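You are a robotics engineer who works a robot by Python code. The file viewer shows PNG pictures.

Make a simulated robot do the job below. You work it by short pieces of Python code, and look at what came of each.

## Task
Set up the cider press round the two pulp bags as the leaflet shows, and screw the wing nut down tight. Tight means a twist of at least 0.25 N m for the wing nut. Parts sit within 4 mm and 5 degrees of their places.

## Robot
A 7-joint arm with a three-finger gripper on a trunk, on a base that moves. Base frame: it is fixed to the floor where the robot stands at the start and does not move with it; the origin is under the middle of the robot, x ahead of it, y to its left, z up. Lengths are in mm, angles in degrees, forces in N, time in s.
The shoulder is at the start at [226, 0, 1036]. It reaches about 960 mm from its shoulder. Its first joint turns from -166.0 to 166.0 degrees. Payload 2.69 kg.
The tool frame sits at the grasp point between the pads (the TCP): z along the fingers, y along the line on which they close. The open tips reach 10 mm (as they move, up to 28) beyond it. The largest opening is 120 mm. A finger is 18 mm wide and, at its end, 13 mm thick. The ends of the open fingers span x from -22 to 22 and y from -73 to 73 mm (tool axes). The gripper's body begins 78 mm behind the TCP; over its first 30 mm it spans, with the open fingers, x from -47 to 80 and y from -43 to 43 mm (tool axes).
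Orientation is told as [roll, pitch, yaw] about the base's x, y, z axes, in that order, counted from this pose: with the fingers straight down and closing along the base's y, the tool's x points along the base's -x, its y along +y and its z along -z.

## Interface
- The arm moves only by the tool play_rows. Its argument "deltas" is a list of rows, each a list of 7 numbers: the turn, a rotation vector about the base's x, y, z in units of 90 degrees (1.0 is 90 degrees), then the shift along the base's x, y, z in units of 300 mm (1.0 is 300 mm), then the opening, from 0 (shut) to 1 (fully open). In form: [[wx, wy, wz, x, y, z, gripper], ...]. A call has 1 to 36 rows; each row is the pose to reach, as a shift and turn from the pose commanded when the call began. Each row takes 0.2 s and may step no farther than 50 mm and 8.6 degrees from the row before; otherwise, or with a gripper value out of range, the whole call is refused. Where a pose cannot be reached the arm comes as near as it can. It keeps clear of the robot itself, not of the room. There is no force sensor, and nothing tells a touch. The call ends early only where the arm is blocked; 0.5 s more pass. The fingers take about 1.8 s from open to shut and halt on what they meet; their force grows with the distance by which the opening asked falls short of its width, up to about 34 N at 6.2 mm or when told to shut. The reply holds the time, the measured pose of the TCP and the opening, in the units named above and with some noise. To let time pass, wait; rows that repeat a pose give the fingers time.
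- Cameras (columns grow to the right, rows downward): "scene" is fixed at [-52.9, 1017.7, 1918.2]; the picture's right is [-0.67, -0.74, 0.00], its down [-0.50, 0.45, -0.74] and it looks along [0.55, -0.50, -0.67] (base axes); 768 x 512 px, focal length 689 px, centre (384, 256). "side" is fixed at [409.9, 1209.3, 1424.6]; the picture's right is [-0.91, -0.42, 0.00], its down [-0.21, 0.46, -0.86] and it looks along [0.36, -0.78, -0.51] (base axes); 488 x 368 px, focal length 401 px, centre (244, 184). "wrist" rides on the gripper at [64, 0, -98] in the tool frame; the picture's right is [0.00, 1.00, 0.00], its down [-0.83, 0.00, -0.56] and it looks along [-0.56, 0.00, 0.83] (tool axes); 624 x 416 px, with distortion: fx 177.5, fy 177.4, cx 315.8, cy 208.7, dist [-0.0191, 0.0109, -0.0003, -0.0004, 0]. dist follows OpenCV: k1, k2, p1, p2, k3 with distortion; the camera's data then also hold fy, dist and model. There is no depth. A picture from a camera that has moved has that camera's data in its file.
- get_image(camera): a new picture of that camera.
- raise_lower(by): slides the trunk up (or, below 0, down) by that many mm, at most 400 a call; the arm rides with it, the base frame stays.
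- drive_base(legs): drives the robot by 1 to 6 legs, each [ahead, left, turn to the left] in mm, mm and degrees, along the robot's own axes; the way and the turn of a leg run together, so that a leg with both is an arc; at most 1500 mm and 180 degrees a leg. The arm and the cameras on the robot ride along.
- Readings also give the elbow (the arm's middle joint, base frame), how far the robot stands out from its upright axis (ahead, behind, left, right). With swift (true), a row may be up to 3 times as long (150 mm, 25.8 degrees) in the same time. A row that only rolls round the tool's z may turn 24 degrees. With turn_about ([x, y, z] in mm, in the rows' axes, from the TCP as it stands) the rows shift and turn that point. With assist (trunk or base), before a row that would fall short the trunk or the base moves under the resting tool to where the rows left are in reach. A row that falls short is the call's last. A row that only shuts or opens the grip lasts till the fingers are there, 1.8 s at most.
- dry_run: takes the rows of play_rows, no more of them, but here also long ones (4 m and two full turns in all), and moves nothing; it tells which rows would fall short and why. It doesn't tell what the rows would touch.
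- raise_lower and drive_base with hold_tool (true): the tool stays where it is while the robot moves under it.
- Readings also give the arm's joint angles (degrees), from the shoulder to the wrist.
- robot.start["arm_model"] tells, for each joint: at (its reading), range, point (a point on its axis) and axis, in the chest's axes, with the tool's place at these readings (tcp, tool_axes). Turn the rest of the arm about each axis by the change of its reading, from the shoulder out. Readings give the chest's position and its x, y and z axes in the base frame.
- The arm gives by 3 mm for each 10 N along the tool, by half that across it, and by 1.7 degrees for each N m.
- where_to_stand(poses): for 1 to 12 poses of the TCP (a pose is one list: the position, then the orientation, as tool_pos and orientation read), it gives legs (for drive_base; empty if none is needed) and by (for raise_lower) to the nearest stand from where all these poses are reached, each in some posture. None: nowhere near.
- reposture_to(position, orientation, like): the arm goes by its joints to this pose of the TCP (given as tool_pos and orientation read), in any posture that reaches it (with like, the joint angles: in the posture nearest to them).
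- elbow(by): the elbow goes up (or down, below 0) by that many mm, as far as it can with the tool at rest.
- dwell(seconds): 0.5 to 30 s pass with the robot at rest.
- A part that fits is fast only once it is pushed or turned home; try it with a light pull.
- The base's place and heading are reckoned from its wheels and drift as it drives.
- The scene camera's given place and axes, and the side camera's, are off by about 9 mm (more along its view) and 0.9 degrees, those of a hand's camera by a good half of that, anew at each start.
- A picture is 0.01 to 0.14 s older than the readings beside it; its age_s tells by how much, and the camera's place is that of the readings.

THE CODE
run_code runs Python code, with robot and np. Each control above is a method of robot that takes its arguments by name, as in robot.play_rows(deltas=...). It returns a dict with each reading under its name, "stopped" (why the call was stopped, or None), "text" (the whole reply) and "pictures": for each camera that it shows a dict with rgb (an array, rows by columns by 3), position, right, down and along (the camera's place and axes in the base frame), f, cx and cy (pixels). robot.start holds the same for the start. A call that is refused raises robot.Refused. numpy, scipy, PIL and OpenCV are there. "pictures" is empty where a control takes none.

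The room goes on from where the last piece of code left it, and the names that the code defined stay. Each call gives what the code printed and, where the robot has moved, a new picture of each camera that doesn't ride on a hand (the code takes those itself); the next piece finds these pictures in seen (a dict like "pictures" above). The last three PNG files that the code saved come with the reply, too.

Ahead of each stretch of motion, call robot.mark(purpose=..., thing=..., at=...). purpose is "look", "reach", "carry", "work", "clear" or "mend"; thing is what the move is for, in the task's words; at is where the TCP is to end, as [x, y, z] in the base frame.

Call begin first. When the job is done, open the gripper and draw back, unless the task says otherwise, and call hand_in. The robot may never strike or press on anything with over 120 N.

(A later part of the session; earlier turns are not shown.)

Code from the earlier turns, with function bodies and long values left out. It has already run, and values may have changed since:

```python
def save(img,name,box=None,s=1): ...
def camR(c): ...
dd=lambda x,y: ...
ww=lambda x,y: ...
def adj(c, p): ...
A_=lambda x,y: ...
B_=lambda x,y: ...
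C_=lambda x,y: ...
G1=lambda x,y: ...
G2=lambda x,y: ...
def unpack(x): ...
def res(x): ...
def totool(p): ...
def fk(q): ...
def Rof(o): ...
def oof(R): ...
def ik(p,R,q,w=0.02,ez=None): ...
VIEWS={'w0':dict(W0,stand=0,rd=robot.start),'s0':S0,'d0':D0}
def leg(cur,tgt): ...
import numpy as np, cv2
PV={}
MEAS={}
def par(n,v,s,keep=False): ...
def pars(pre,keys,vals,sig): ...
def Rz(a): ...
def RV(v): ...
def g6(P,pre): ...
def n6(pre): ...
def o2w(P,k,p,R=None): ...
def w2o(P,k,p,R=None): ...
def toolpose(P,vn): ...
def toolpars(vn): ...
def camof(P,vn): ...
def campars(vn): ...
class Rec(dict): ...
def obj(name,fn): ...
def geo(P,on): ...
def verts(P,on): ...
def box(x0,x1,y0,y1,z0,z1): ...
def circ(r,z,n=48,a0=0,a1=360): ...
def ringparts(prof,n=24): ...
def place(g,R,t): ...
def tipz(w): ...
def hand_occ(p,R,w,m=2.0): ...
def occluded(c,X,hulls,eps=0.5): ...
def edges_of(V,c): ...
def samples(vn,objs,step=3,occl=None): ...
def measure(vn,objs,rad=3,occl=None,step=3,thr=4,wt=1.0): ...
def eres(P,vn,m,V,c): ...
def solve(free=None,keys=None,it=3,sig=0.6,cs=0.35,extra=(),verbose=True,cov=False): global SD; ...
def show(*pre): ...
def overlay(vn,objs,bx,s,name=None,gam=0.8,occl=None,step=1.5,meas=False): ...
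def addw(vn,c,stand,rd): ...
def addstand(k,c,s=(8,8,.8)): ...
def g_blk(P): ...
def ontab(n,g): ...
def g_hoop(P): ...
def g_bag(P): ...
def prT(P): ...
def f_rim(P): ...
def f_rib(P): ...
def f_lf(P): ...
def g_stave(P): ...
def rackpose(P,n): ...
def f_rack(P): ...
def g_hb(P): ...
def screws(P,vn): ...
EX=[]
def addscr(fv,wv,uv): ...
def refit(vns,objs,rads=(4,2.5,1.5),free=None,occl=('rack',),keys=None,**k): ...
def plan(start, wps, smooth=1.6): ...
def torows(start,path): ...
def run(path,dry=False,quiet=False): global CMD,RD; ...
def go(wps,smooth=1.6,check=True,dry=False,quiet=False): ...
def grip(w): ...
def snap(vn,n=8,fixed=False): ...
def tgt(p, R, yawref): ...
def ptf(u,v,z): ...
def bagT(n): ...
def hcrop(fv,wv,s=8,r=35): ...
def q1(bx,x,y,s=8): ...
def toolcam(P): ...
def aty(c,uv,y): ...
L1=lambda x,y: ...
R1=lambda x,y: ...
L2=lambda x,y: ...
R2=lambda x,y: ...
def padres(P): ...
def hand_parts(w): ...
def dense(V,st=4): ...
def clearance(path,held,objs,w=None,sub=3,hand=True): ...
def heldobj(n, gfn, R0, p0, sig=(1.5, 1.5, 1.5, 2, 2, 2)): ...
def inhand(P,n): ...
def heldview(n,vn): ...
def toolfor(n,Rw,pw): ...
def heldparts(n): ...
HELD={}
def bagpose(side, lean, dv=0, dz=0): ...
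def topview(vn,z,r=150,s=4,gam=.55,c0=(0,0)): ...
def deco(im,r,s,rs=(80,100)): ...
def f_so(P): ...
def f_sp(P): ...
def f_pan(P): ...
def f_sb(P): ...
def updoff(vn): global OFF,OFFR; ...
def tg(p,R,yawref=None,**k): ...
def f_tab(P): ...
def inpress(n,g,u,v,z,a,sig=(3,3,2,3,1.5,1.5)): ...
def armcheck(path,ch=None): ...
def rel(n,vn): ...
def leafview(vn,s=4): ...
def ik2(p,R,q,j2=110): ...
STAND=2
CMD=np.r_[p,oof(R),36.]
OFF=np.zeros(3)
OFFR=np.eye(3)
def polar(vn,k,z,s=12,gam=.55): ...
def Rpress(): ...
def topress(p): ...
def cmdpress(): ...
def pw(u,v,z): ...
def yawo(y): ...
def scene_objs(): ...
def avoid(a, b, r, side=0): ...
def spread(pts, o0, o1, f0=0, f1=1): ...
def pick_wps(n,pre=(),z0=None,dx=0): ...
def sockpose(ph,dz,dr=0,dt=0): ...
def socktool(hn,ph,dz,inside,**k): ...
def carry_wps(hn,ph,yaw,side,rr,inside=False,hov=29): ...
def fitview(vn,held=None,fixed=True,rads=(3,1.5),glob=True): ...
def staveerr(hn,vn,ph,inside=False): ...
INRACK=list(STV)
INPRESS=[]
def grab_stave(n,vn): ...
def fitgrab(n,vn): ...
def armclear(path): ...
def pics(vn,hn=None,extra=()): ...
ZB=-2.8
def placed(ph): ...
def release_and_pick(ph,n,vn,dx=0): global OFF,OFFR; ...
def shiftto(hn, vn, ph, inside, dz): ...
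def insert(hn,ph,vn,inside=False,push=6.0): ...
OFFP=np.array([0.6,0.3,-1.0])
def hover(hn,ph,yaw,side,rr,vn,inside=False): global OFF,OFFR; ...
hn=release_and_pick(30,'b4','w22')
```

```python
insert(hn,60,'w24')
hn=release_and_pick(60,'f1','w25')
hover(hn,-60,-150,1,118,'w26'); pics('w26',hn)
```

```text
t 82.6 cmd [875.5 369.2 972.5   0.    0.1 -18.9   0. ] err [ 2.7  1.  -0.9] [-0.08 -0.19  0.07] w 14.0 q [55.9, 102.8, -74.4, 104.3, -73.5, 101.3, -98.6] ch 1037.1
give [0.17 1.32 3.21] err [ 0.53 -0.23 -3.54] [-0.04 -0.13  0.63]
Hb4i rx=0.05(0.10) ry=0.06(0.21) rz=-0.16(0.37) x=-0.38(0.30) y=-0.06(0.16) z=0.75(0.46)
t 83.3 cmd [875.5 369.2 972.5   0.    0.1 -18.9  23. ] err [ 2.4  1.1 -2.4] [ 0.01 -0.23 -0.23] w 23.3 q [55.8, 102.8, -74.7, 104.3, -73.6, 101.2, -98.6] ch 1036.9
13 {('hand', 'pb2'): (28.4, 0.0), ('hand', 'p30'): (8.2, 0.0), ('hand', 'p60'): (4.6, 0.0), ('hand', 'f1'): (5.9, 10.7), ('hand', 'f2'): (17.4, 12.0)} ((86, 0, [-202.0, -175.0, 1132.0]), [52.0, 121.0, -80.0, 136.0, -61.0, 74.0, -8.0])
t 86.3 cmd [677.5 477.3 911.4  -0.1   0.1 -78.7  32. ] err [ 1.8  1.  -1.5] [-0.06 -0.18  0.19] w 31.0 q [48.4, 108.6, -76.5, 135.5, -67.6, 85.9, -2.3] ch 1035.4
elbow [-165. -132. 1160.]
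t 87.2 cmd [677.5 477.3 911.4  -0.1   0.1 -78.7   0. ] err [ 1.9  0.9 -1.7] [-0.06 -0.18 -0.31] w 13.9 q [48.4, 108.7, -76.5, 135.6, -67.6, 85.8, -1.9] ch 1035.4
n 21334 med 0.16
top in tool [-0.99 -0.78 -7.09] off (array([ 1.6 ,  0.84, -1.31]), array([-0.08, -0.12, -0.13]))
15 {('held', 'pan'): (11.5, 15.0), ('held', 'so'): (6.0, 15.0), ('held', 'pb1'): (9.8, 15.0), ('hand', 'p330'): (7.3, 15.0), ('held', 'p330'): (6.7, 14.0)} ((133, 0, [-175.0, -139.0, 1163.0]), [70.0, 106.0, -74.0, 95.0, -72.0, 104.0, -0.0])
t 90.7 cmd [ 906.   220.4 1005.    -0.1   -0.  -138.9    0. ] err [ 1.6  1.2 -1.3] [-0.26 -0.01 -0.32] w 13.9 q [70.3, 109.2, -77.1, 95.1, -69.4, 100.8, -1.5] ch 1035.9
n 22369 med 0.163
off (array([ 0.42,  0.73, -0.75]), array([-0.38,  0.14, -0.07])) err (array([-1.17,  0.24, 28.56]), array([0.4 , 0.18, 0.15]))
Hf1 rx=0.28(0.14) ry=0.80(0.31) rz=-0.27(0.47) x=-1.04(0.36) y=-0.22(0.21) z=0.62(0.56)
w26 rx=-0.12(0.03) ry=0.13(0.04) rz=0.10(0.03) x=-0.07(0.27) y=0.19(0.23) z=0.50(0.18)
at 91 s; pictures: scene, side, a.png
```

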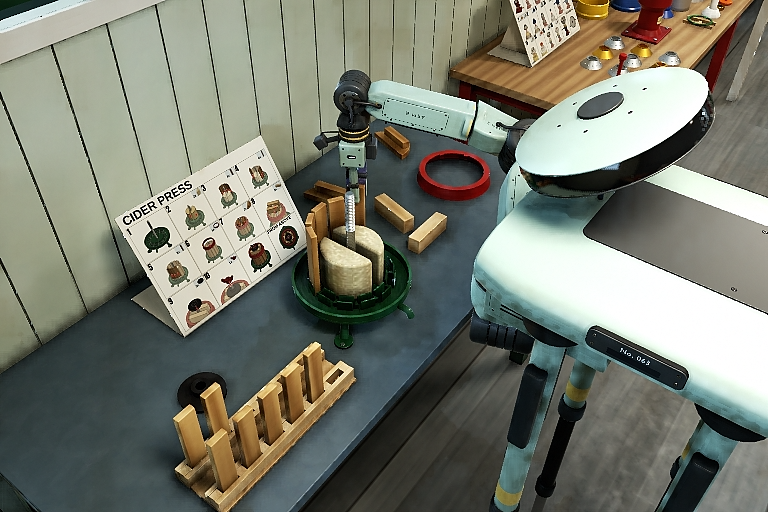

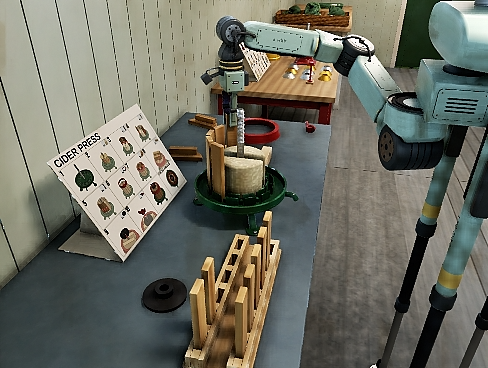

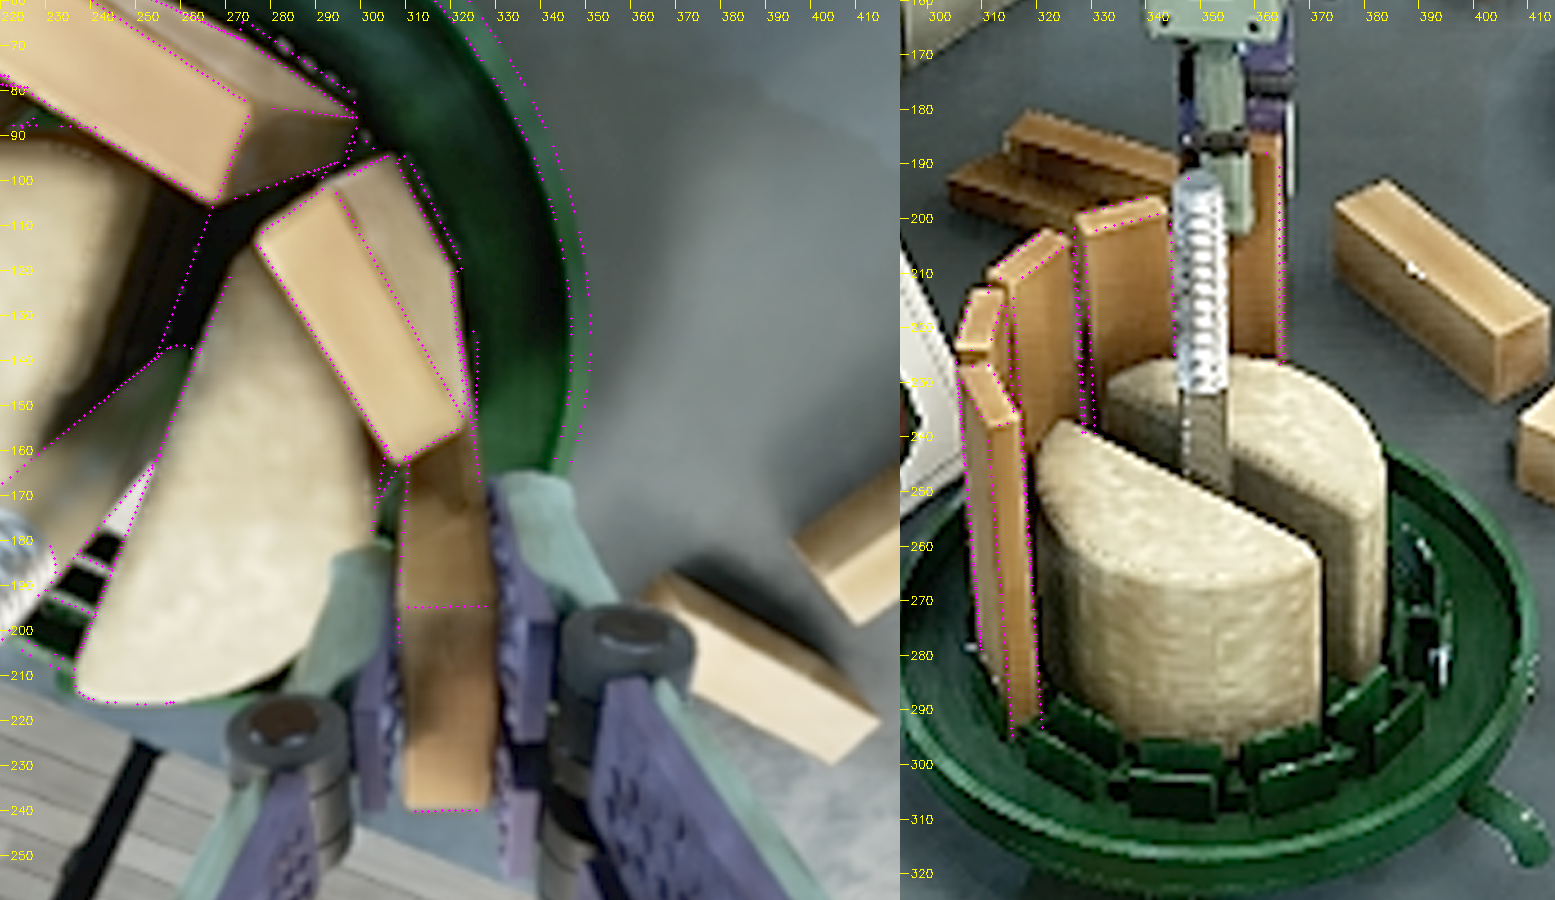

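```python
def mkheld(n,vn):
    tp,tR=toolpose(PV,vn); R,t=rackpose(PV,n); pb=tR.T@(t-tp); top=pb+tR.T@R@[0,0,PV['sv.L']]
    ry=np.degrees(np.arctan2(pb[0]-top[0],PV['sv.L'])); R0=RV([0,ry,0])@np.array([[0,1,0],[1,0,0],[0,0,-1.]])
    heldobj('H'+n,g_stave,R0,np.array([pb[0],-0.2,pb[2]]),sig=(.25,.2,.5,.4,.3,.5)); print('top',top.round(2),'foot',pb.round(2)); return 'H'+n
for n,vn in(('b1','w12'),('b2','w16'),('b3','w19'),('b4','w22'),('f1','w25')):
    tp,tR=toolpose(PV,vn); R,t=rackpose(PV,n); print(n,'foot from rack',(tR.T@(t-tp)).round(2),'foot seen',inhand(PV,'H'+n)[1].round(2))
def fitgrab(n,vn):
    others=[s for s in INRACK if s!=n]
    for rad in(6,3,1.5):
        measure(vn,['lf','tab']+others,rad,occl=['rack','pb1','pb2','spin',n]+INPRESS); measure(vn,['pan'],min(rad,2),occl=['rack','pb1','pb2','spin',n]+INPRESS+others)
        solve(free=[vn+'.'],keys=[k for k in MEAS if k[0]==vn],cs=rad/3,verbose=False)
    solve(extra=EX,cs=.4,it=2); print('off',updoff(vn)); return mkheld(n,vn)
hn=mkheld('f1','w25'); fitview('w26',hn,rads=(2,1.5)); print(updoff('w26'),staveerr(hn,'w26',-60)); show(hn,'p330','p0','p30','p60','pb1','pb2')
save(np.hstack([overlay('s26',[heldview(hn,'w26')],(335,170,385,250),11,occl=scene_objs(),meas=True),overlay('d26',[heldview(hn,'w26')],(212,105,252,160),16,occl=scene_objs(),meas=True)]),'a.png')
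```

```text
b1 foot from rack [ -0.34  -0.28 165.35] foot seen [ -0.92  -0.45 165.12]
b2 foot from rack [  0.31  -0.89 168.51] foot seen [  0.13  -0.88 167.66]
b3 foot from rack [  1.34   1.96 164.83] foot seen [  2.75   1.42 163.95]
b4 foot from rack [  0.32   0.41 166.31] foot seen [  0.48   0.02 165.87]
f1 foot from rack [ -0.92  -0.76 164.99] foot seen [  0.28  -1.01 165.73]
top [-0.94 -0.78 -7.21] foot [ -0.92  -0.76 164.99]
n 22370 med 0.163
(array([ 0.34,  0.7 , -0.74]), array([-0.38,  0.13, -0.08])) (array([-0.94, -1.16, 28.99]), array([-0.37,  0.08,  0.11]))
Hf1 rx=0.17(0.13) ry=0.00(0.17) rz=-0.24(0.46) x=-0.16(0.26) y=-0.07(0.19) z=0.27(0.36)
p330 r=-0.10(0.25) t=0.49(0.38) z=0.19(0.31) a=0.32(0.38) rx=-0.13(0.15) ry=0.00(0.09)
p0 r=0.37(0.19) t=0.85(0.49) z=0.01(0.31) a=-0.20(0.23) rx=0.06(0.17) ry=-0.24(0.07)
p30 r=-0.04(0.27) t=0.00(0.67) z=-0.09(0.36) a=0.84(0.23) rx=-0.14(0.33) ry=0.09(0.10)
p60 r=-0.04(0.30) t=-0.16(0.51) z=-0.21(0.32) a=-0.36(0.19) rx=-0.16(0.16) ry=0.25(0.11)
pb1 u=-0.93(0.15) v=-13.59(0.18) z=0.37(0.41) a=-90.41(0.11) rx=-0.31(0.13) ry=0.08(0.13)
pb2 u=-1.08(0.14) v=11.28(0.15) z=0.08(0.40) a=89.63(0.07) rx=-0.13(0.09) ry=0.80(0.12)
at 91 s; pictures: a.png
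```

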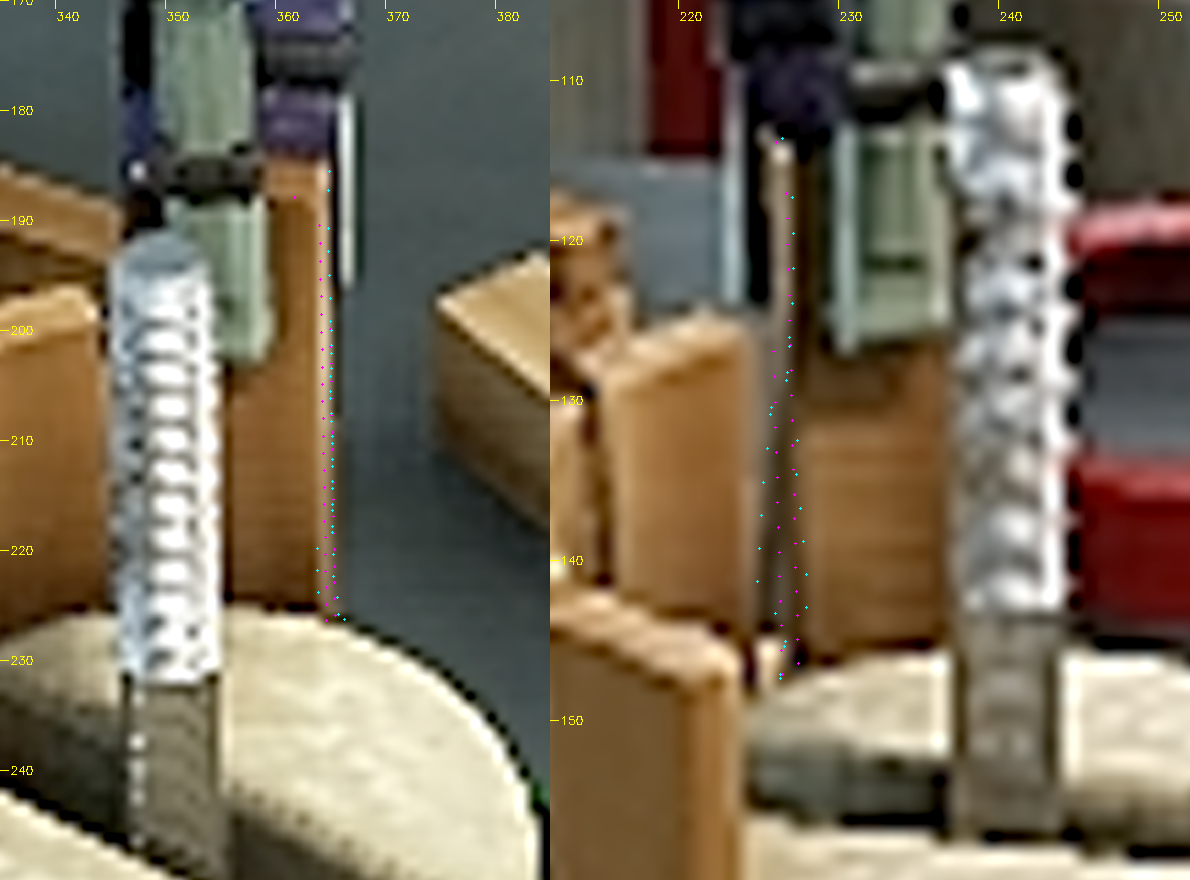

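```python
def mkheld(n,vn):
    tp,tR=toolpose(PV,vn); R,t=rackpose(PV,n); pb=tR.T@(t-tp); top=pb+tR.T@R@[0,0,PV['sv.L']]
    yb=0.75*pb[1]-0.2; ry=np.degrees(np.arctan2(pb[0]-top[0],PV['sv.L'])); rx=-np.degrees(np.arctan2(yb+0.2,PV['sv.L']))
    R0=RV([rx,ry,0])@np.array([[0,1,0],[1,0,0],[0,0,-1.]])
    heldobj('H'+n,g_stave,R0,np.array([pb[0],yb,pb[2]]),sig=(.2,.2,.5,.4,.3,.5)); print('top',top.round(2),'foot',pb.round(2)); return 'H'+n
insert(hn,-60,'w27')
hn=release_and_pick(-60,'f2','w28')
hover(hn,-90,-180,1,118,'w29'); pics('w29',hn)
```

```text
t 91.9 cmd [ 907.5  220.5  970.    -0.1   -0.  -138.9    0. ] err [0.2 0.5 1.4] [-0.26 -0.01 -0.22] w 13.9 q [70.6, 106.9, -79.4, 97.4, -71.8, 98.2, -0.8] ch 1036.1
give [-0.09 -0.04  2.6 ] err [ 0.94  0.02 -3.71] [-0.25 -0.22  0.17]
Hf1i rx=-0.21(0.18) ry=0.07(0.30) rz=-0.01(0.46) x=-0.25(0.26) y=0.10(0.20) z=0.30(0.39)
t 92.6 cmd [ 907.5  220.5  970.    -0.1   -0.  -138.9   23. ] err [ 1.3  1.6 -0.8] [-0.33 -0.08 -0.22] w 23.4 q [70.7, 106.8, -79.6, 97.7, -72.0, 97.9, -0.7] ch 1035.9
15 {('hand', 'pb1'): (25.3, 0.0), ('hand', 'p330'): (8.9, 2.3), ('hand', 'p300'): (3.4, 0.0), ('hand', 'p0'): (19.1, 5.0), ('hand', 'spin'): (18.6, 3.7), ('hand', 'p30'): (19.2, 5.3), ('hand', 'p60'): (18.2, 7.7), ('hand', 'f2'): (7.3, 12.7), ('hand', 'f3'): (17.4, 15.0)} ((111, 14, [-134.0, -81.0, 1160.0]), [37.0, 109.0, -79.0, 131.0, -68.0, 86.0, 4.0])
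t 96.1 cmd [666.1 536.2 911.6  -0.1   0.1 -78.7  32. ] err [ 0.8  0.8 -2.6] [-0.16 -0.2  -0.09] w 31.6 q [35.6, 105.7, -77.4, 131.0, -70.0, 89.0, 6.4] ch 1034.8
elbow [-116.  -77. 1140.]
t 97.1 cmd [666.1 536.2 911.6  -0.1   0.1 -78.7   0. ] err [ 0.9  0.7 -2.6] [-0.06 -0.18 -0.19] w 14.3 q [35.7, 105.7, -77.4, 131.0, -70.0, 89.0, 6.4] ch 1034.7
n 22641 med 0.162
off (array([-0.35,  0.23, -2.24]), array([-0.12, -0.12, -0.11]))
top [-0.69  1.27 -7.99] foot [ -0.48   1.   164.23]
16 {('held', 'pan'): (11.5, 16.0), ('held', 'so'): (6.0, 16.0), ('held', 'pb1'): (9.4, 16.0), ('hand', 'p300'): (7.2, 15.3), ('held', 'p300'): (6.2, 16.0)} ((100, 0, [-125.0, -81.0, 1144.0]), [77.0, 105.0, -71.0, 103.0, -70.0, 104.0, 30.0])
t 100.8 cmd [ 865.1  199.7 1004.3   -0.3   -0.2 -168.9    0. ] err [ 2.4  0.2 -3.7] [-0.02  0.04 -0.12] w 14.3 q [78.0, 109.2, -74.9, 102.5, -67.4, 99.8, 28.7] ch 1034.7
n 23862 med 0.167
off (array([ 2.24,  0.71, -2.88]), array([-0.13,  0.05,  0.03])) err (array([ 0.25,  1.2 , 26.76]), array([-0.18, -0.21, -0.11]))
Hf2 rx=-0.16(0.12) ry=-0.03(0.16) rz=0.09(0.42) x=0.04(0.25) y=-0.21(0.17) z=0.27(0.38)
w29 rx=-0.10(0.03) ry=0.05(0.04) rz=0.01(0.03) x=-0.01(0.25) y=0.55(0.23) z=0.00(0.17)
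at 101 s; pictures: scene, side, a.png
```

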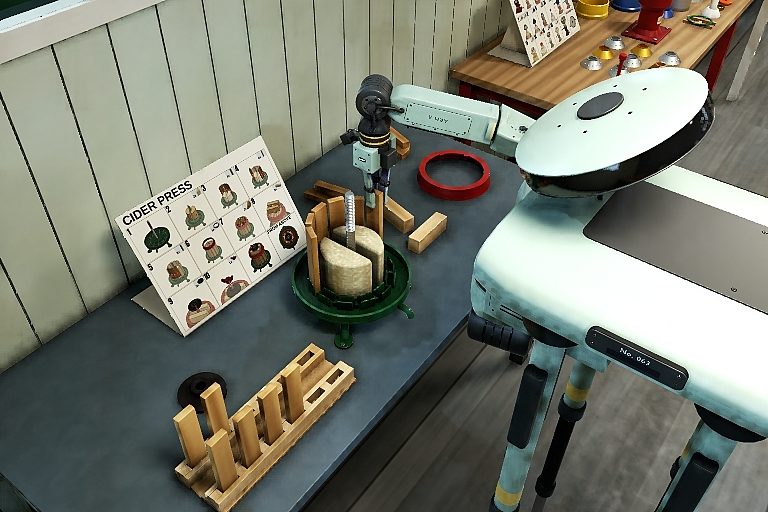

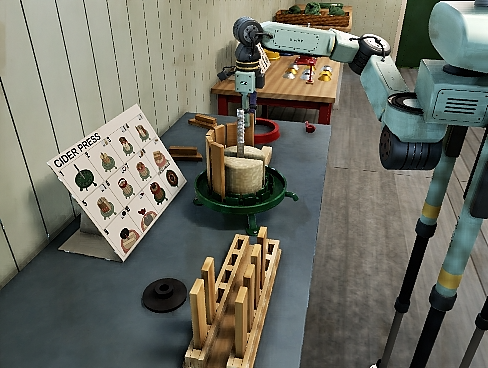

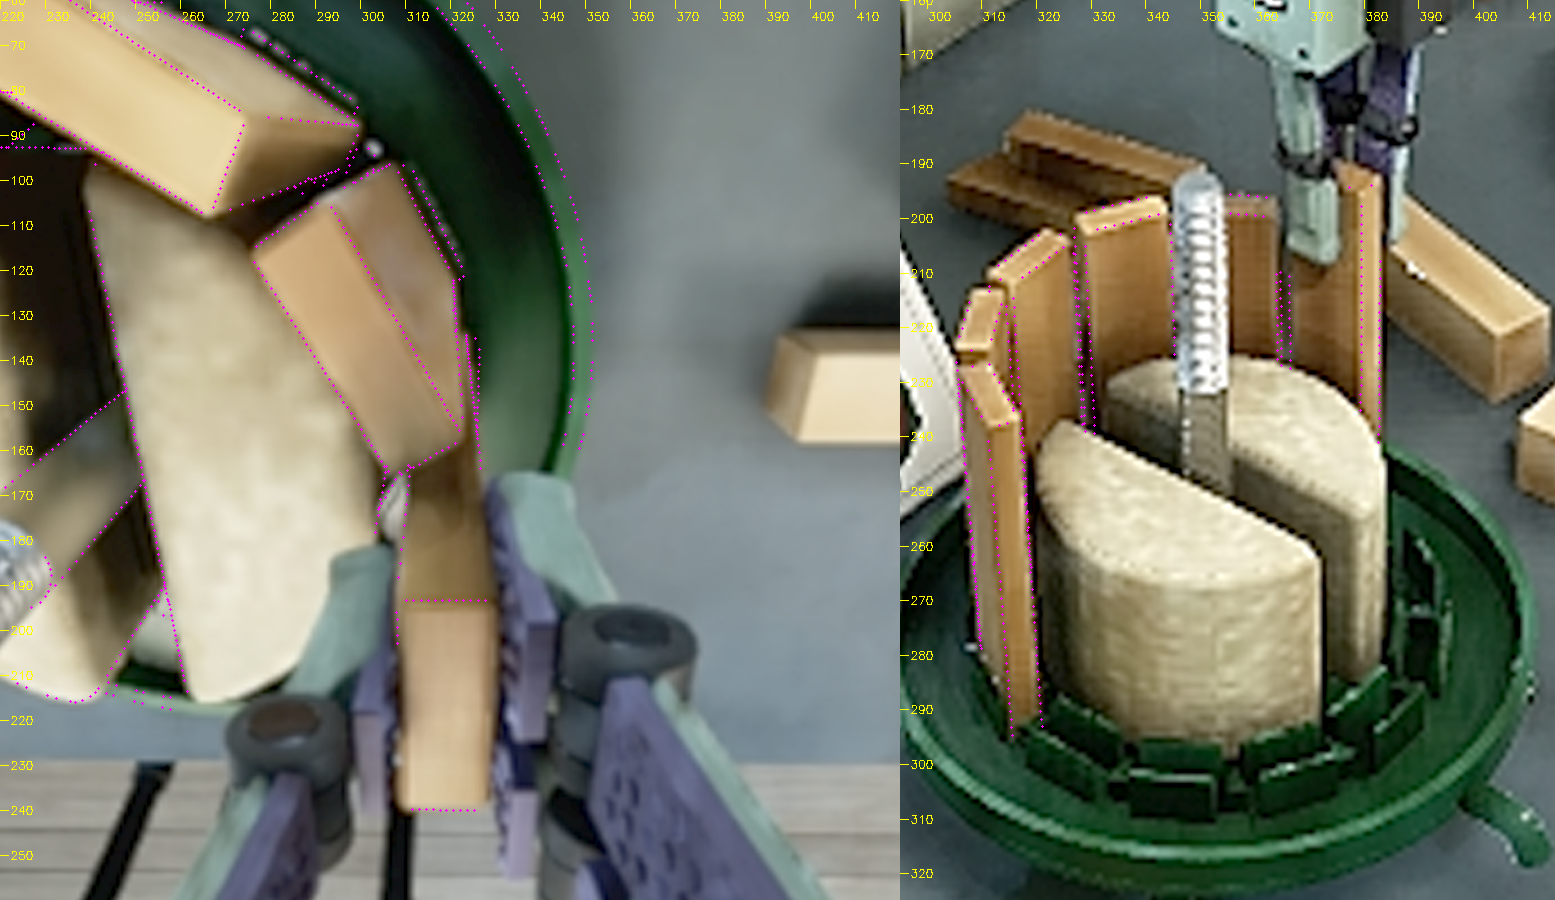

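```python
insert(hn,-90,'w30')
OFFP=np.array([1.0,0.4,-1.5]); OFF0=np.array([0.6,0.0,-1.0])
hn=release_and_pick(-90,'f3','w31')
hover(hn,-120,-210,1,118,'w32'); pics('w32',hn)
```

```text
t 102.0 cmd [ 863.9  199.8  971.5   -0.3   -0.2 -168.9    0. ] err [ 3.  -0.4 -0.5] [-0.3  -0.12 -0.12] w 14.3 q [78.6, 107.1, -77.2, 105.4, -69.7, 97.3, 29.6] ch 1034.8
give [-0.84  0.13  2.76] err [-1.28 -0.11 -3.55] [0.14 0.08 0.12]
Hf2i rx=0.42(0.16) ry=0.33(0.29) rz=-0.16(0.43) x=-0.24(0.28) y=-0.16(0.17) z=0.32(0.47)
t 102.8 cmd [ 863.9  199.8  971.5   -0.3   -0.2 -168.9   23. ] err [ 1.3  1.  -0.5] [-0.2  -0.1  -0.12] w 23.4 q [78.7, 107.1, -77.2, 105.6, -69.8, 97.2, 29.6] ch 1034.7
16 {('hand', 'pb1'): (26.2, 0.0), ('hand', 'p300'): (9.3, 0.3), ('hand', 'p270'): (4.3, 1.7), ('hand', 'spin'): (21.4, 3.3), ('hand', 'f3'): (7.6, 13.7), ('hand', 'f4'): (17.4, 15.3)} ((78, 15, [-104.0, -21.0, 1159.0]), [25.0, 109.0, -81.0, 124.0, -69.0, 86.0, 9.0])
t 106.3 cmd [654.8 594.8 912.5  -0.1   0.1 -78.7  32. ] err [ 0.3  0.8 -1.9] [-0.34 -0.33 -0.28] w 31.1 q [24.4, 107.0, -80.7, 124.7, -70.9, 88.1, 10.9] ch 1036.8
elbow [ -90.  -17. 1149.]
t 107.3 cmd [654.8 594.8 912.5  -0.1   0.1 -78.7   0. ] err [ 0.3  0.8 -1.9] [-0.24 -0.31 -0.28] w 14.0 q [24.4, 107.0, -80.7, 124.7, -70.9, 88.1, 10.9] ch 1036.8
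n 24204 med 0.167
off (array([-1.13,  0.83, -2.05]), array([-0.23, -0.29, -0.14]))
top [-1.19  1.68 -7.07] foot [ -0.65   1.07 165.15]
20 {('held', 'pan'): (11.5, 20.0), ('held', 'so'): (6.0, 20.0), ('held', 'pb1'): (9.0, 19.0), ('hand', 'p270'): (7.2, 19.0), ('held', 'p270'): (6.2, 19.0)} ((69, 0, [-99.0, -21.0, 1152.0]), [85.0, 111.0, -72.0, 111.0, -63.0, 98.0, 61.0])
t 111.6 cmd [ 819.7  202.2 1005.8   -0.3   -0.3 -198.9    0. ] err [ 2.5  2.2 -0.5] [-0.49  0.07 -0.21] w 14.0 q [84.4, 111.3, -72.1, 111.0, -63.4, 98.2, 61.5] ch 1035.0
n 25491 med 0.171
off (array([ 2.05,  2.25, -0.2 ]), array([-0.59,  0.2 , -0.02])) err (array([-0.67,  0.48, 30.13]), array([-0.07, -0.54, -0.21]))
Hf3 rx=0.07(0.10) ry=0.04(0.17) rz=0.14(0.35) x=0.30(0.28) y=-0.12(0.16) z=0.16(0.35)
w32 rx=-0.13(0.04) ry=0.12(0.04) rz=0.10(0.03) x=-0.01(0.24) y=0.05(0.24) z=0.17(0.16)
at 112 s; pictures: scene, side, a.png
```

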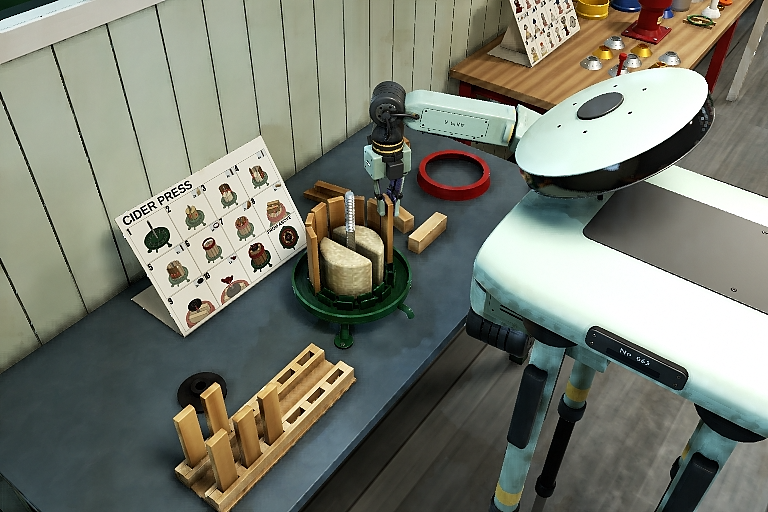

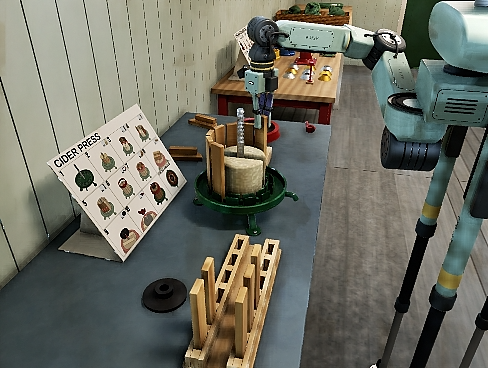

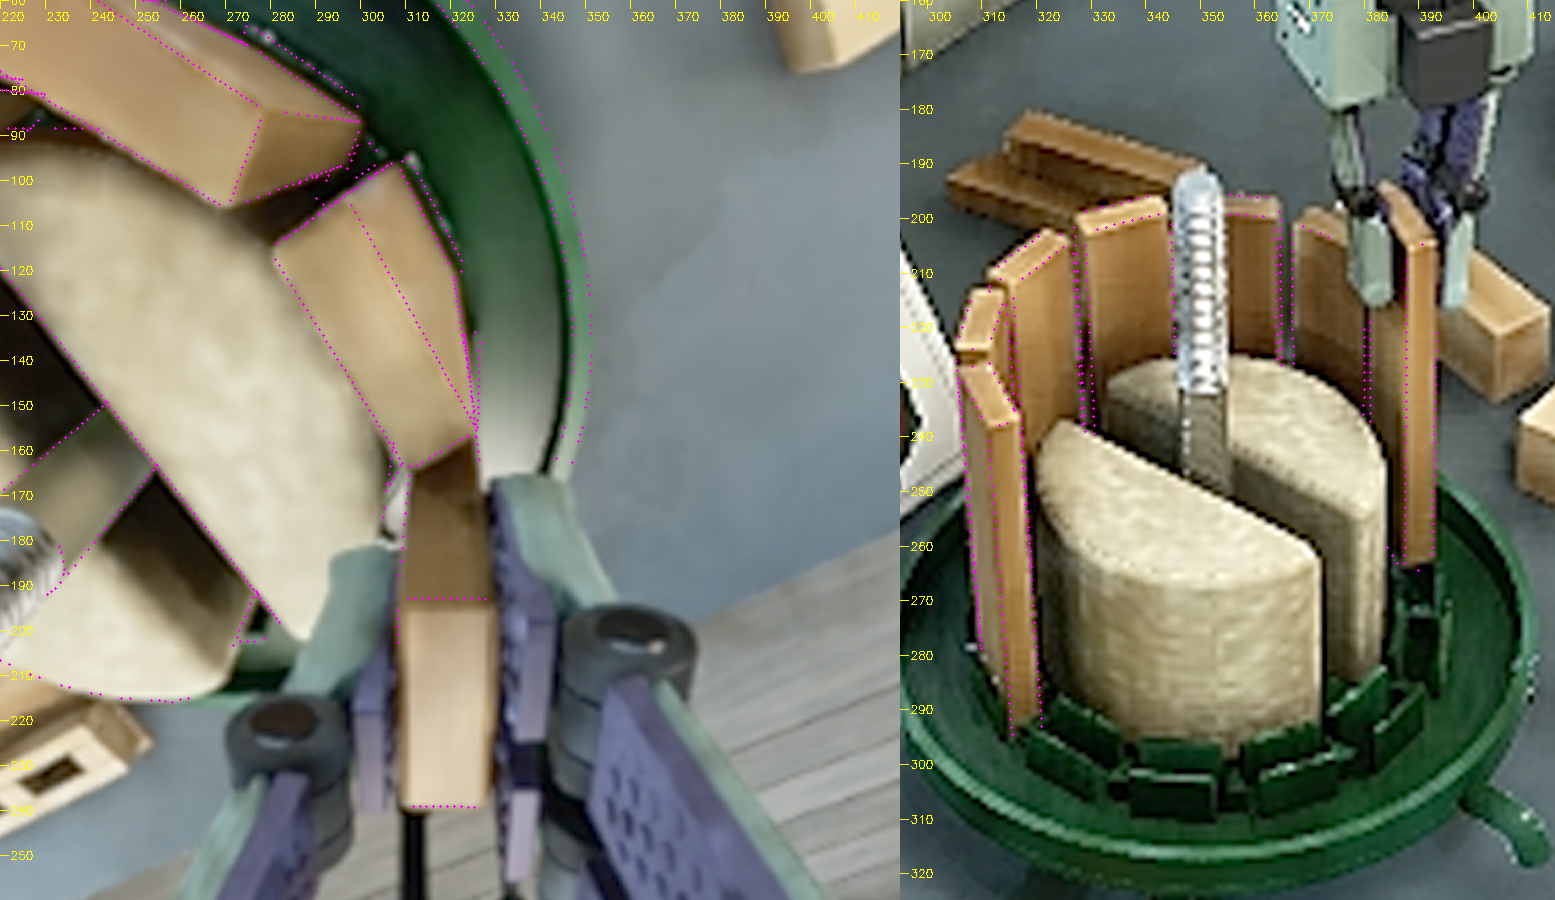

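```python
insert(hn,-120,'w33')
hn=release_and_pick(-120,'b5','w34')
hover(hn,90,0,0,118,'w35'); pics('w35',hn)
```

```text
t 112.9 cmd [ 819.   201.7  969.7   -0.3   -0.3 -198.9    0. ] err [0.6 1.7 2.3] [-0.14 -0.15 -0.11] w 14.0 q [85.1, 108.9, -75.1, 114.1, -66.5, 95.2, 62.2] ch 1035.4
give [-1.41 -0.77  2.92] err [ 0.09 -0.48 -3.31] [ 0.18 -0.14  0.05]
Hf3i rx=0.20(0.16) ry=-0.02(0.33) rz=-0.13(0.40) x=-0.12(0.37) y=0.05(0.18) z=0.22(0.46)
t 113.5 cmd [ 819.   201.7  969.7   -0.3   -0.3 -198.9   23. ] err [ 1.3  2.3 -2.8] [-0.04  0.13 -0.11] w 23.1 q [85.2, 108.6, -75.4, 114.3, -66.6, 95.0, 62.2] ch 1034.4
20 {('hand', 'pb1'): (24.4, 0.0), ('hand', 'p270'): (9.2, 2.0), ('hand', 'p240'): (3.7, 0.0), ('hand', 'spin'): (23.2, 3.3), ('hand', 'b5'): (8.8, 17.7), ('hand', 'b6'): (17.4, 19.0)} ((71, 19, [-73.0, 99.0, 1127.0]), [5.0, 105.0, -86.0, 96.0, -75.0, 92.0, 2.0])
t 118.0 cmd [710.2 727.8 912.5  -0.1   0.1 -78.7  32. ] err [ 2.3 -0.1 -2. ] [-0.36 -0.24 -0.29] w 31.6 q [4.5, 104.9, -87.4, 96.2, -75.1, 91.0, 1.7] ch 1035.6
elbow [ -65.  102. 1132.]
t 118.9 cmd [710.2 727.8 912.5  -0.1   0.1 -78.7   0. ] err [ 2.3  0.  -2.2] [-0.24 -0.31 -0.29] w 14.2 q [4.5, 104.9, -87.4, 96.2, -75.1, 91.0, 1.8] ch 1035.6
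n 25979 med 0.173
off (array([ 1.89,  0.01, -1.94]), array([-0.12, -0.34, -0.17]))
top [ 0.3  -1.22 -6.98] foot [  0.47  -2.28 165.23]
16 {('held', 'pan'): (11.5, 16.0), ('held', 'so'): (6.0, 16.0), ('hand', 'p60'): (7.0, 16.0), ('held', 'p60'): (5.9, 15.0), ('held', 'pb2'): (11.7, 15.0)} ((57, 5, [-90.0, 3.0, 1145.0]), [54.0, 94.0, -61.0, 110.0, -74.0, 115.0, -119.0])
t 122.4 cmd [ 830.3  372.4 1005.9    0.6    0.    11.1    0. ] err [ 4.5  1.8 -1.1] [ 0.46  0.06 -0.21] w 14.2 q [59.1, 105.5, -69.2, 109.8, -67.2, 102.5, -124.0] ch 1035.6
n 27226 med 0.174
off (array([ 2.82,  0.39, -0.56]), array([0.49, 0.17, 0.02])) err (array([ 0.9 , -1.5 , 29.85]), array([ 0.11, -0.39, -0.39]))
Hb5 rx=0.19(0.09) ry=-0.06(0.12) rz=0.37(0.41) x=-0.09(0.24) y=0.20(0.17) z=0.07(0.34)
w35 rx=0.07(0.04) ry=0.09(0.04) rz=0.10(0.03) x=-0.69(0.21) y=-0.30(0.21) z=0.04(0.19)
at 122 s; pictures: scene, side, a.png
```

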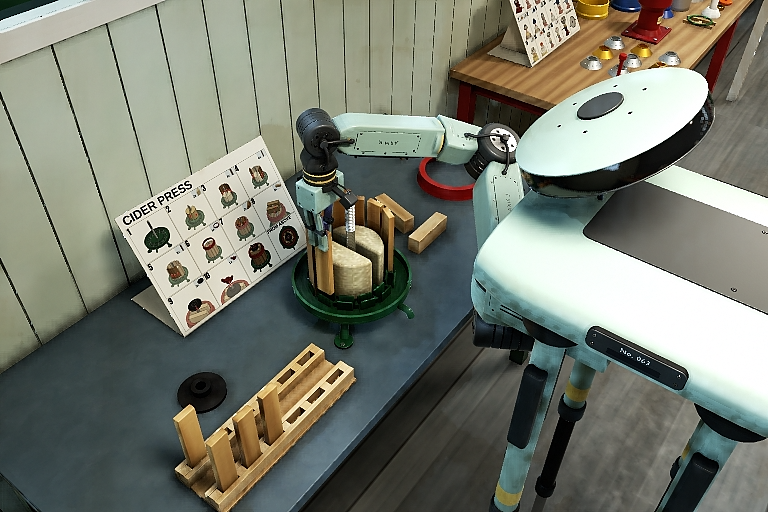

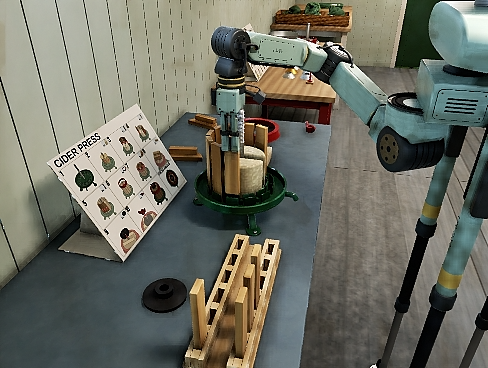

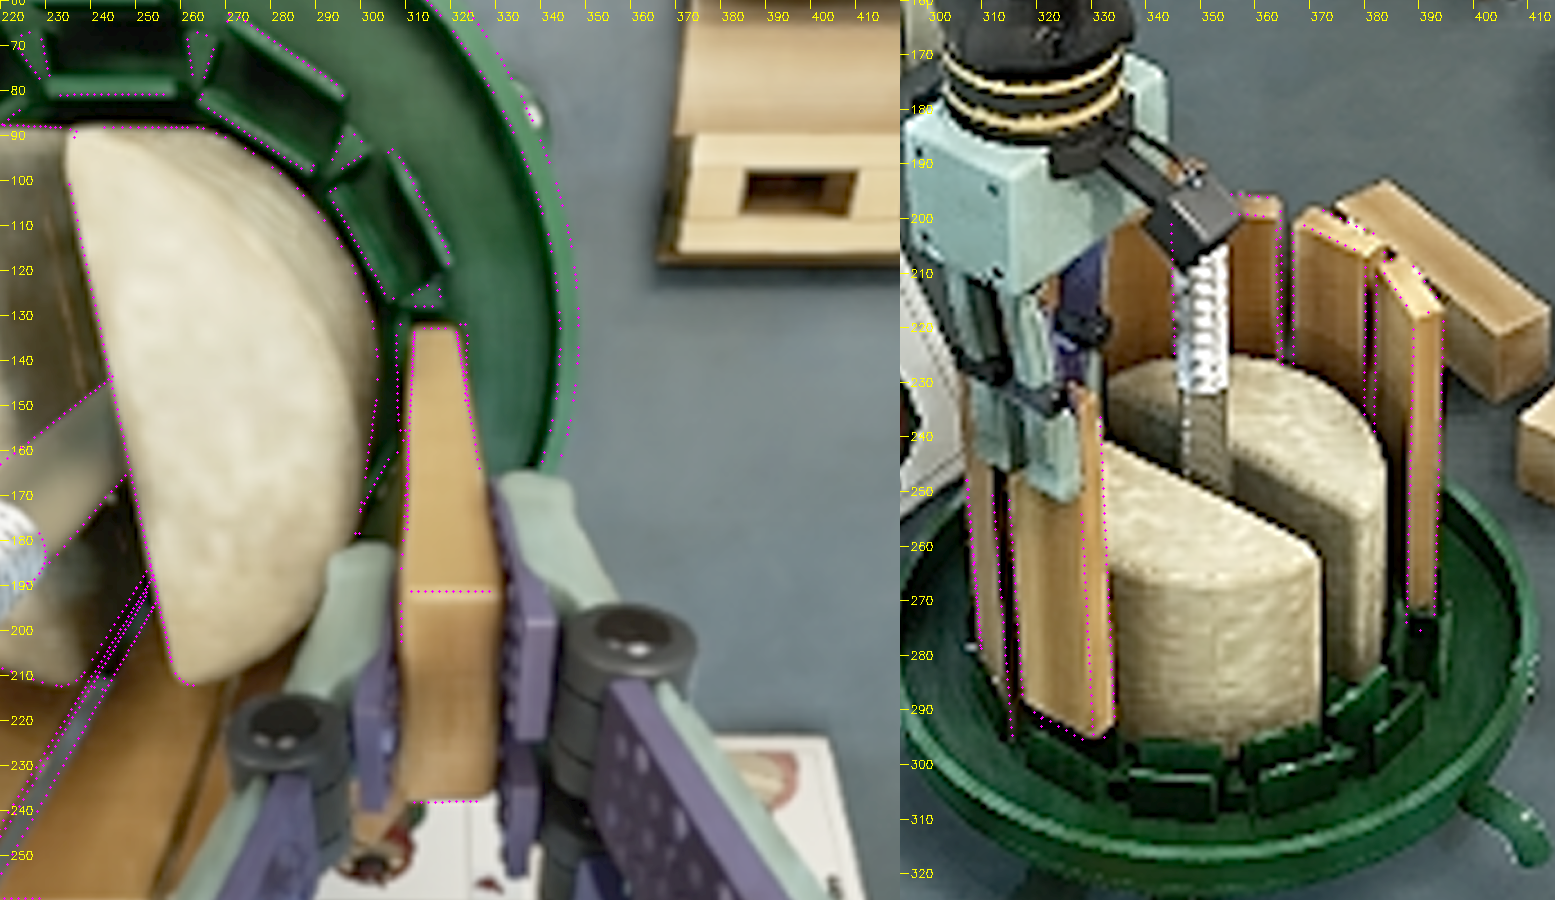

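```python
insert(hn,90,'w36')
OFFP=np.array([1.5,0.5,-1.0]); OFF0=np.array([0.8,0.0,-1.4])
hn=release_and_pick(90,'f4','w37',dx=3)
hover(hn,-150,-60,1,118,'w38',inside=True); pics('w38',hn)
```

```text
t 123.1 cmd [ 829.   371.2 1000.1    0.6    0.    11.1    0. ] err [ 1.7  1.  -1.1] [ 0.26  0.02 -0.21] w 14.2 q [59.5, 105.1, -69.4, 110.8, -67.5, 102.1, -123.6] ch 1035.6
mouth [ 0.71  0.65 24.3 ] [-0.   -0.36 -0.34]
t 124.2 cmd [829.7 370.7 969.8   0.6   0.   11.1   0. ] err [1.7 0.4 0.9] [ 0.4  -0.16 -0.21] w 14.2 q [60.2, 103.4, -72.5, 113.3, -70.1, 99.3, -123.3] ch 1038.3
give [-1.11 -0.02  2.71] err [ 0.06 -0.02 -3.45] [-0.46 -0.32 -0.48]
Hb5i rx=0.01(0.10) ry=-0.27(0.16) rz=0.15(0.41) x=0.21(0.26) y=-0.01(0.16) z=0.16(0.46)
t 124.9 cmd [829.7 370.7 969.8   0.6   0.   11.1  23. ] err [ 0.6  1.5 -1.5] [ 0.38 -0.06 -0.21] w 23.1 q [60.3, 103.2, -72.7, 113.6, -70.3, 99.1, -123.2] ch 1037.8
16 {('hand', 'pb2'): (23.6, 0.0), ('hand', 'p60'): (8.2, 0.3), ('hand', 'p90'): (3.2, 0.3), ('hand', 'f4'): (6.4, 13.7), ('hand', 'f5'): (14.5, 15.3)} ((99, 0, [-223.0, -191.0, 1137.0]), [14.0, 122.0, -92.0, 117.0, -61.0, 74.0, 7.0])
t 128.6 cmd [642.5 656.5 912.9  -0.1   0.1 -78.7  32. ] err [ 1.5 -0.7 -4.6] [-0.3  -0.02 -0.08] w 31.5 q [13.7, 108.3, -84.2, 116.5, -71.0, 87.1, 12.6] ch 1036.3
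elbow [ -76.   42. 1152.]
t 129.5 cmd [642.5 656.5 912.9  -0.1   0.1 -78.7   0. ] err [ 1.5 -0.7 -4.6] [-0.   -0.47 -0.18] w 13.9 q [13.9, 108.3, -84.2, 116.8, -71.3, 86.9, 12.8] ch 1036.3
n 28817 med 0.177
off (array([ 0.48,  0.06, -3.48]), array([ 0.05, -0.27, -0.01]))
top [-3.15  0.36 -7.97] foot [ -3.35  -0.55 164.18]
15 {('hand', 'f5'): (14.1, 0.0), ('held', 'pan'): (11.5, 15.0), ('held', 'so'): (6.0, 15.0), ('held', 'pb1'): (9.1, 14.0), ('hand', 'p240'): (5.4, 15.0), ('held', 'p240'): (5.8, 15.0)} ((71, 0, [-86.0, 44.0, 1158.0]), [79.0, 94.0, -59.0, 120.0, -69.0, 114.0, -74.0])
t 133.0 cmd [ 778.5  230.4 1004.3    0.1    0.2  -48.9    0. ] err [ 1.7 -0.3 -2.8] [-0.08 -0.47 -0.3 ] w 13.9 q [85.0, 105.4, -65.6, 120.0, -64.1, 101.9, -79.2] ch 1036.0
n 29929 med 0.177
off (array([ 0.83,  0.46, -2.  ]), array([ 0.04, -0.48, -0.1 ])) err (array([-0.42, -0.08, 27.64]), array([ 0.29,  0.36, -0.28]))
Hf4 rx=-0.01(0.09) ry=-0.11(0.16) rz=0.12(0.36) x=0.48(0.28) y=-0.07(0.16) z=0.34(0.35)
w38 rx=0.06(0.04) ry=-0.11(0.04) rz=0.02(0.04) x=-0.22(0.21) y=0.11(0.19) z=0.24(0.15)
at 133 s; pictures: scene, side, a.png
```

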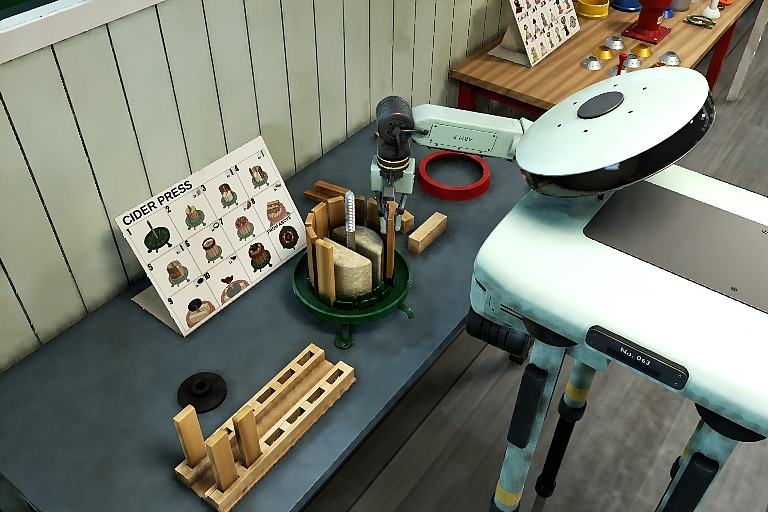

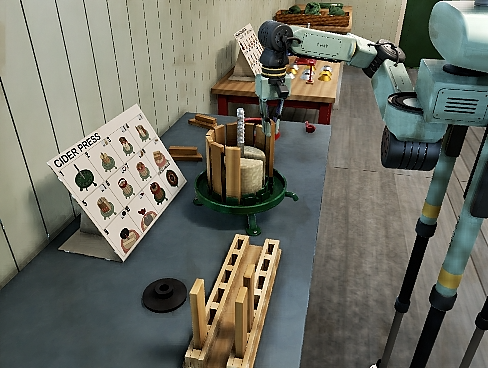

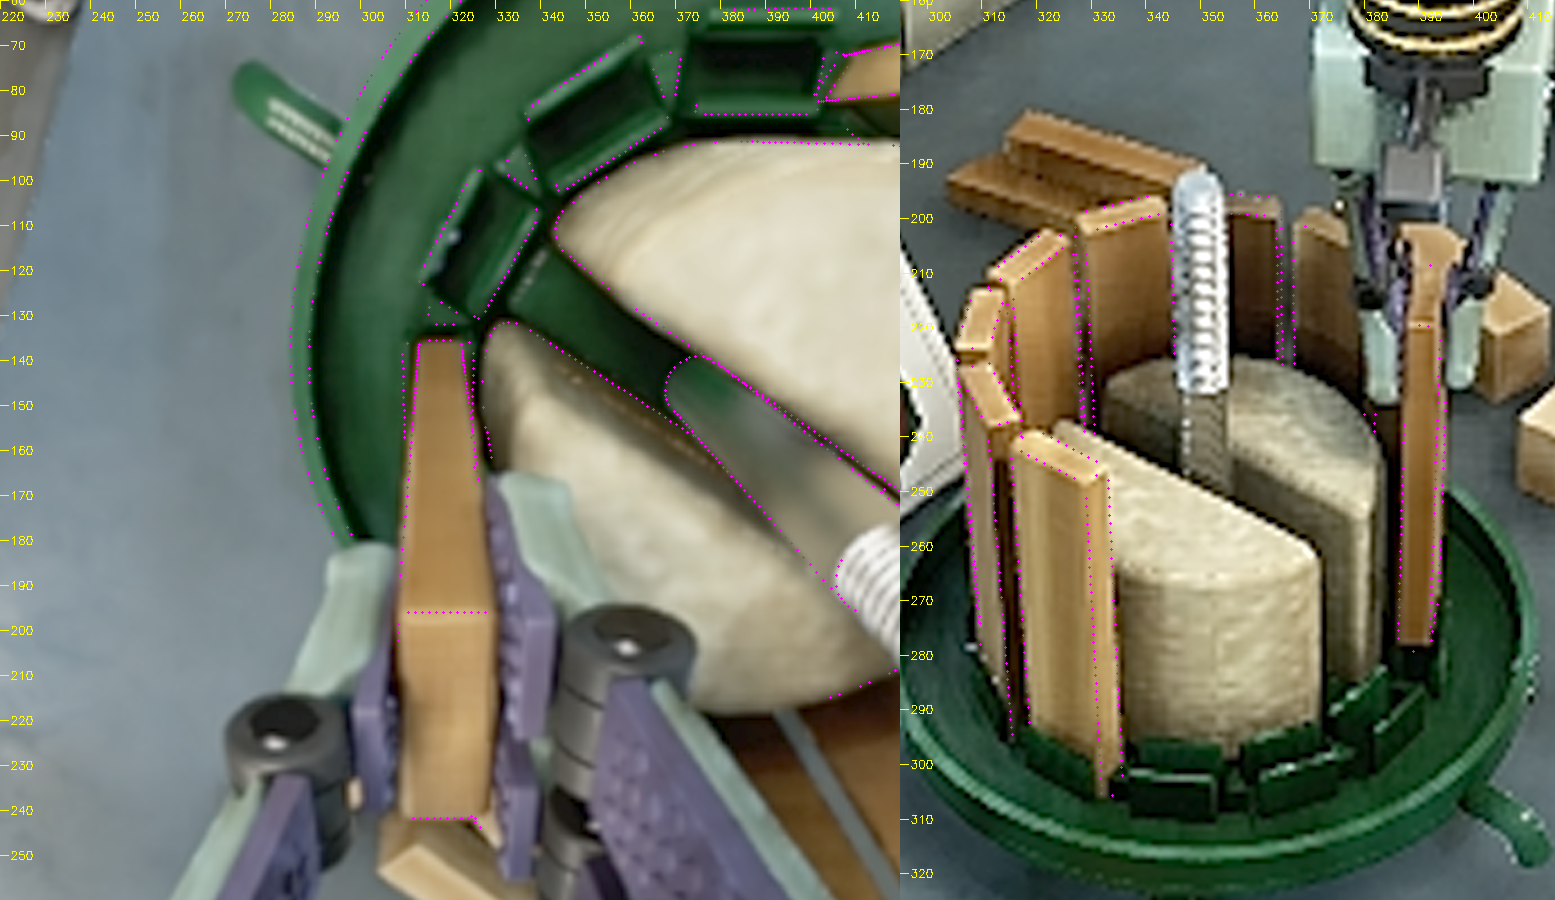

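```python
insert(hn,-150,'w39',inside=True)
OFF0=np.array([0.7,0.0,-2.0])
hn=release_and_pick(-150,'f5','w40',dx=3)
hover(hn,180,-90,0,118,'w41',inside=True); pics('w41',hn)
```

```text
t 134.2 cmd [778.2 230.1 970.7   0.1   0.2 -48.9   0. ] err [1.2 0.2 0.7] [-0.07 -0.33 -0.2 ] w 13.9 q [85.4, 103.0, -68.8, 122.7, -67.4, 99.8, -78.5] ch 1036.2
give [-0.18 -0.07  2.81] err [ 0.53  0.51 -2.94] [ 0.67  0.22 -0.26]
Hf4i rx=0.11(0.10) ry=-0.46(0.23) rz=0.04(0.37) x=0.50(0.32) y=0.04(0.16) z=-0.23(0.49)
t 134.9 cmd [778.2 230.1 970.7   0.1   0.2 -48.9  23. ] err [ 2.1  1.4 -2.4] [-0.06 -0.19 -0.2 ] w 23.2 q [85.4, 102.9, -69.1, 122.9, -67.6, 99.6, -78.5] ch 1035.9
17 {('hand', 'pb1'): (24.4, 0.0), ('hand', 'p240'): (3.8, 0.0), ('hand', 'p210'): (3.9, 0.0), ('hand', 'pb2'): (24.5, 0.0), ('hand', 'spin'): (27.4, 3.7), ('hand', 'p90'): (29.7, 6.0), ('hand', 'f5'): (8.7, 14.7), ('hand', 'f6'): (14.4, 16.3)} ((130, 0, [-366.0, -248.0, 1135.0]), [4.0, 120.0, -95.0, 107.0, -62.0, 77.0, 8.0])
t 138.7 cmd [631.  715.4 913.4  -0.1   0.1 -78.7  32. ] err [ 1.6 -1.9 -0.2] [ 0.04 -0.16  0.01] w 32.3 q [4.0, 107.9, -86.0, 107.7, -71.9, 88.2, 13.2] ch 1036.3
elbow [ -71.  106. 1148.]
t 139.7 cmd [631.  715.4 913.4  -0.1   0.1 -78.7   0. ] err [ 1.6 -2.  -0.2] [ 0.14 -0.14  0.01] w 14.0 q [4.0, 107.9, -86.0, 107.7, -71.9, 88.1, 13.2] ch 1036.3
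n 30254 med 0.177
off (array([ 1.05, -1.52,  0.59]), array([ 0.14, -0.1 ,  0.24]))
top [-1.43 -0.1  -3.43] foot [ -2.08  -0.4  168.69]
15 {('hand', 'f6'): (14.0, 0.0), ('held', 'pan'): (11.5, 15.0), ('held', 'so'): (6.1, 15.0), ('held', 'pb2'): (12.8, 15.0), ('hand', 'p210'): (4.3, 15.0), ('held', 'pb1'): (12.6, 15.0), ('held', 'p210'): (6.2, 14.0)} ((86, 4, [-103.0, -4.0, 1173.0]), [74.0, 94.0, -57.0, 123.0, -67.0, 115.0, -35.0])
t 143.0 cmd [ 760.2  270.2 1008.9    0.     0.3  -78.9    0. ] err [ 1.8  0.4 -1.3] [-0.24 -0.24 -0.21] w 14.0 q [81.1, 105.7, -62.7, 123.2, -61.5, 102.6, -41.2] ch 1034.8
n 31417 med 0.179
off (array([ 0.79,  0.73, -0.4 ]), array([-0.16, -0.3 , -0.1 ])) err (array([ 0.37, -0.13, 29.53]), array([ 0.13,  0.15, -0.06]))
Hf5 rx=0.03(0.10) ry=0.02(0.13) rz=-0.09(0.36) x=0.11(0.23) y=-0.15(0.17) z=0.07(0.36)
w41 rx=0.04(0.04) ry=-0.02(0.04) rz=-0.05(0.03) x=-0.22(0.18) y=0.54(0.17) z=-0.06(0.14)
at 143 s; pictures: scene, side, a.png
```

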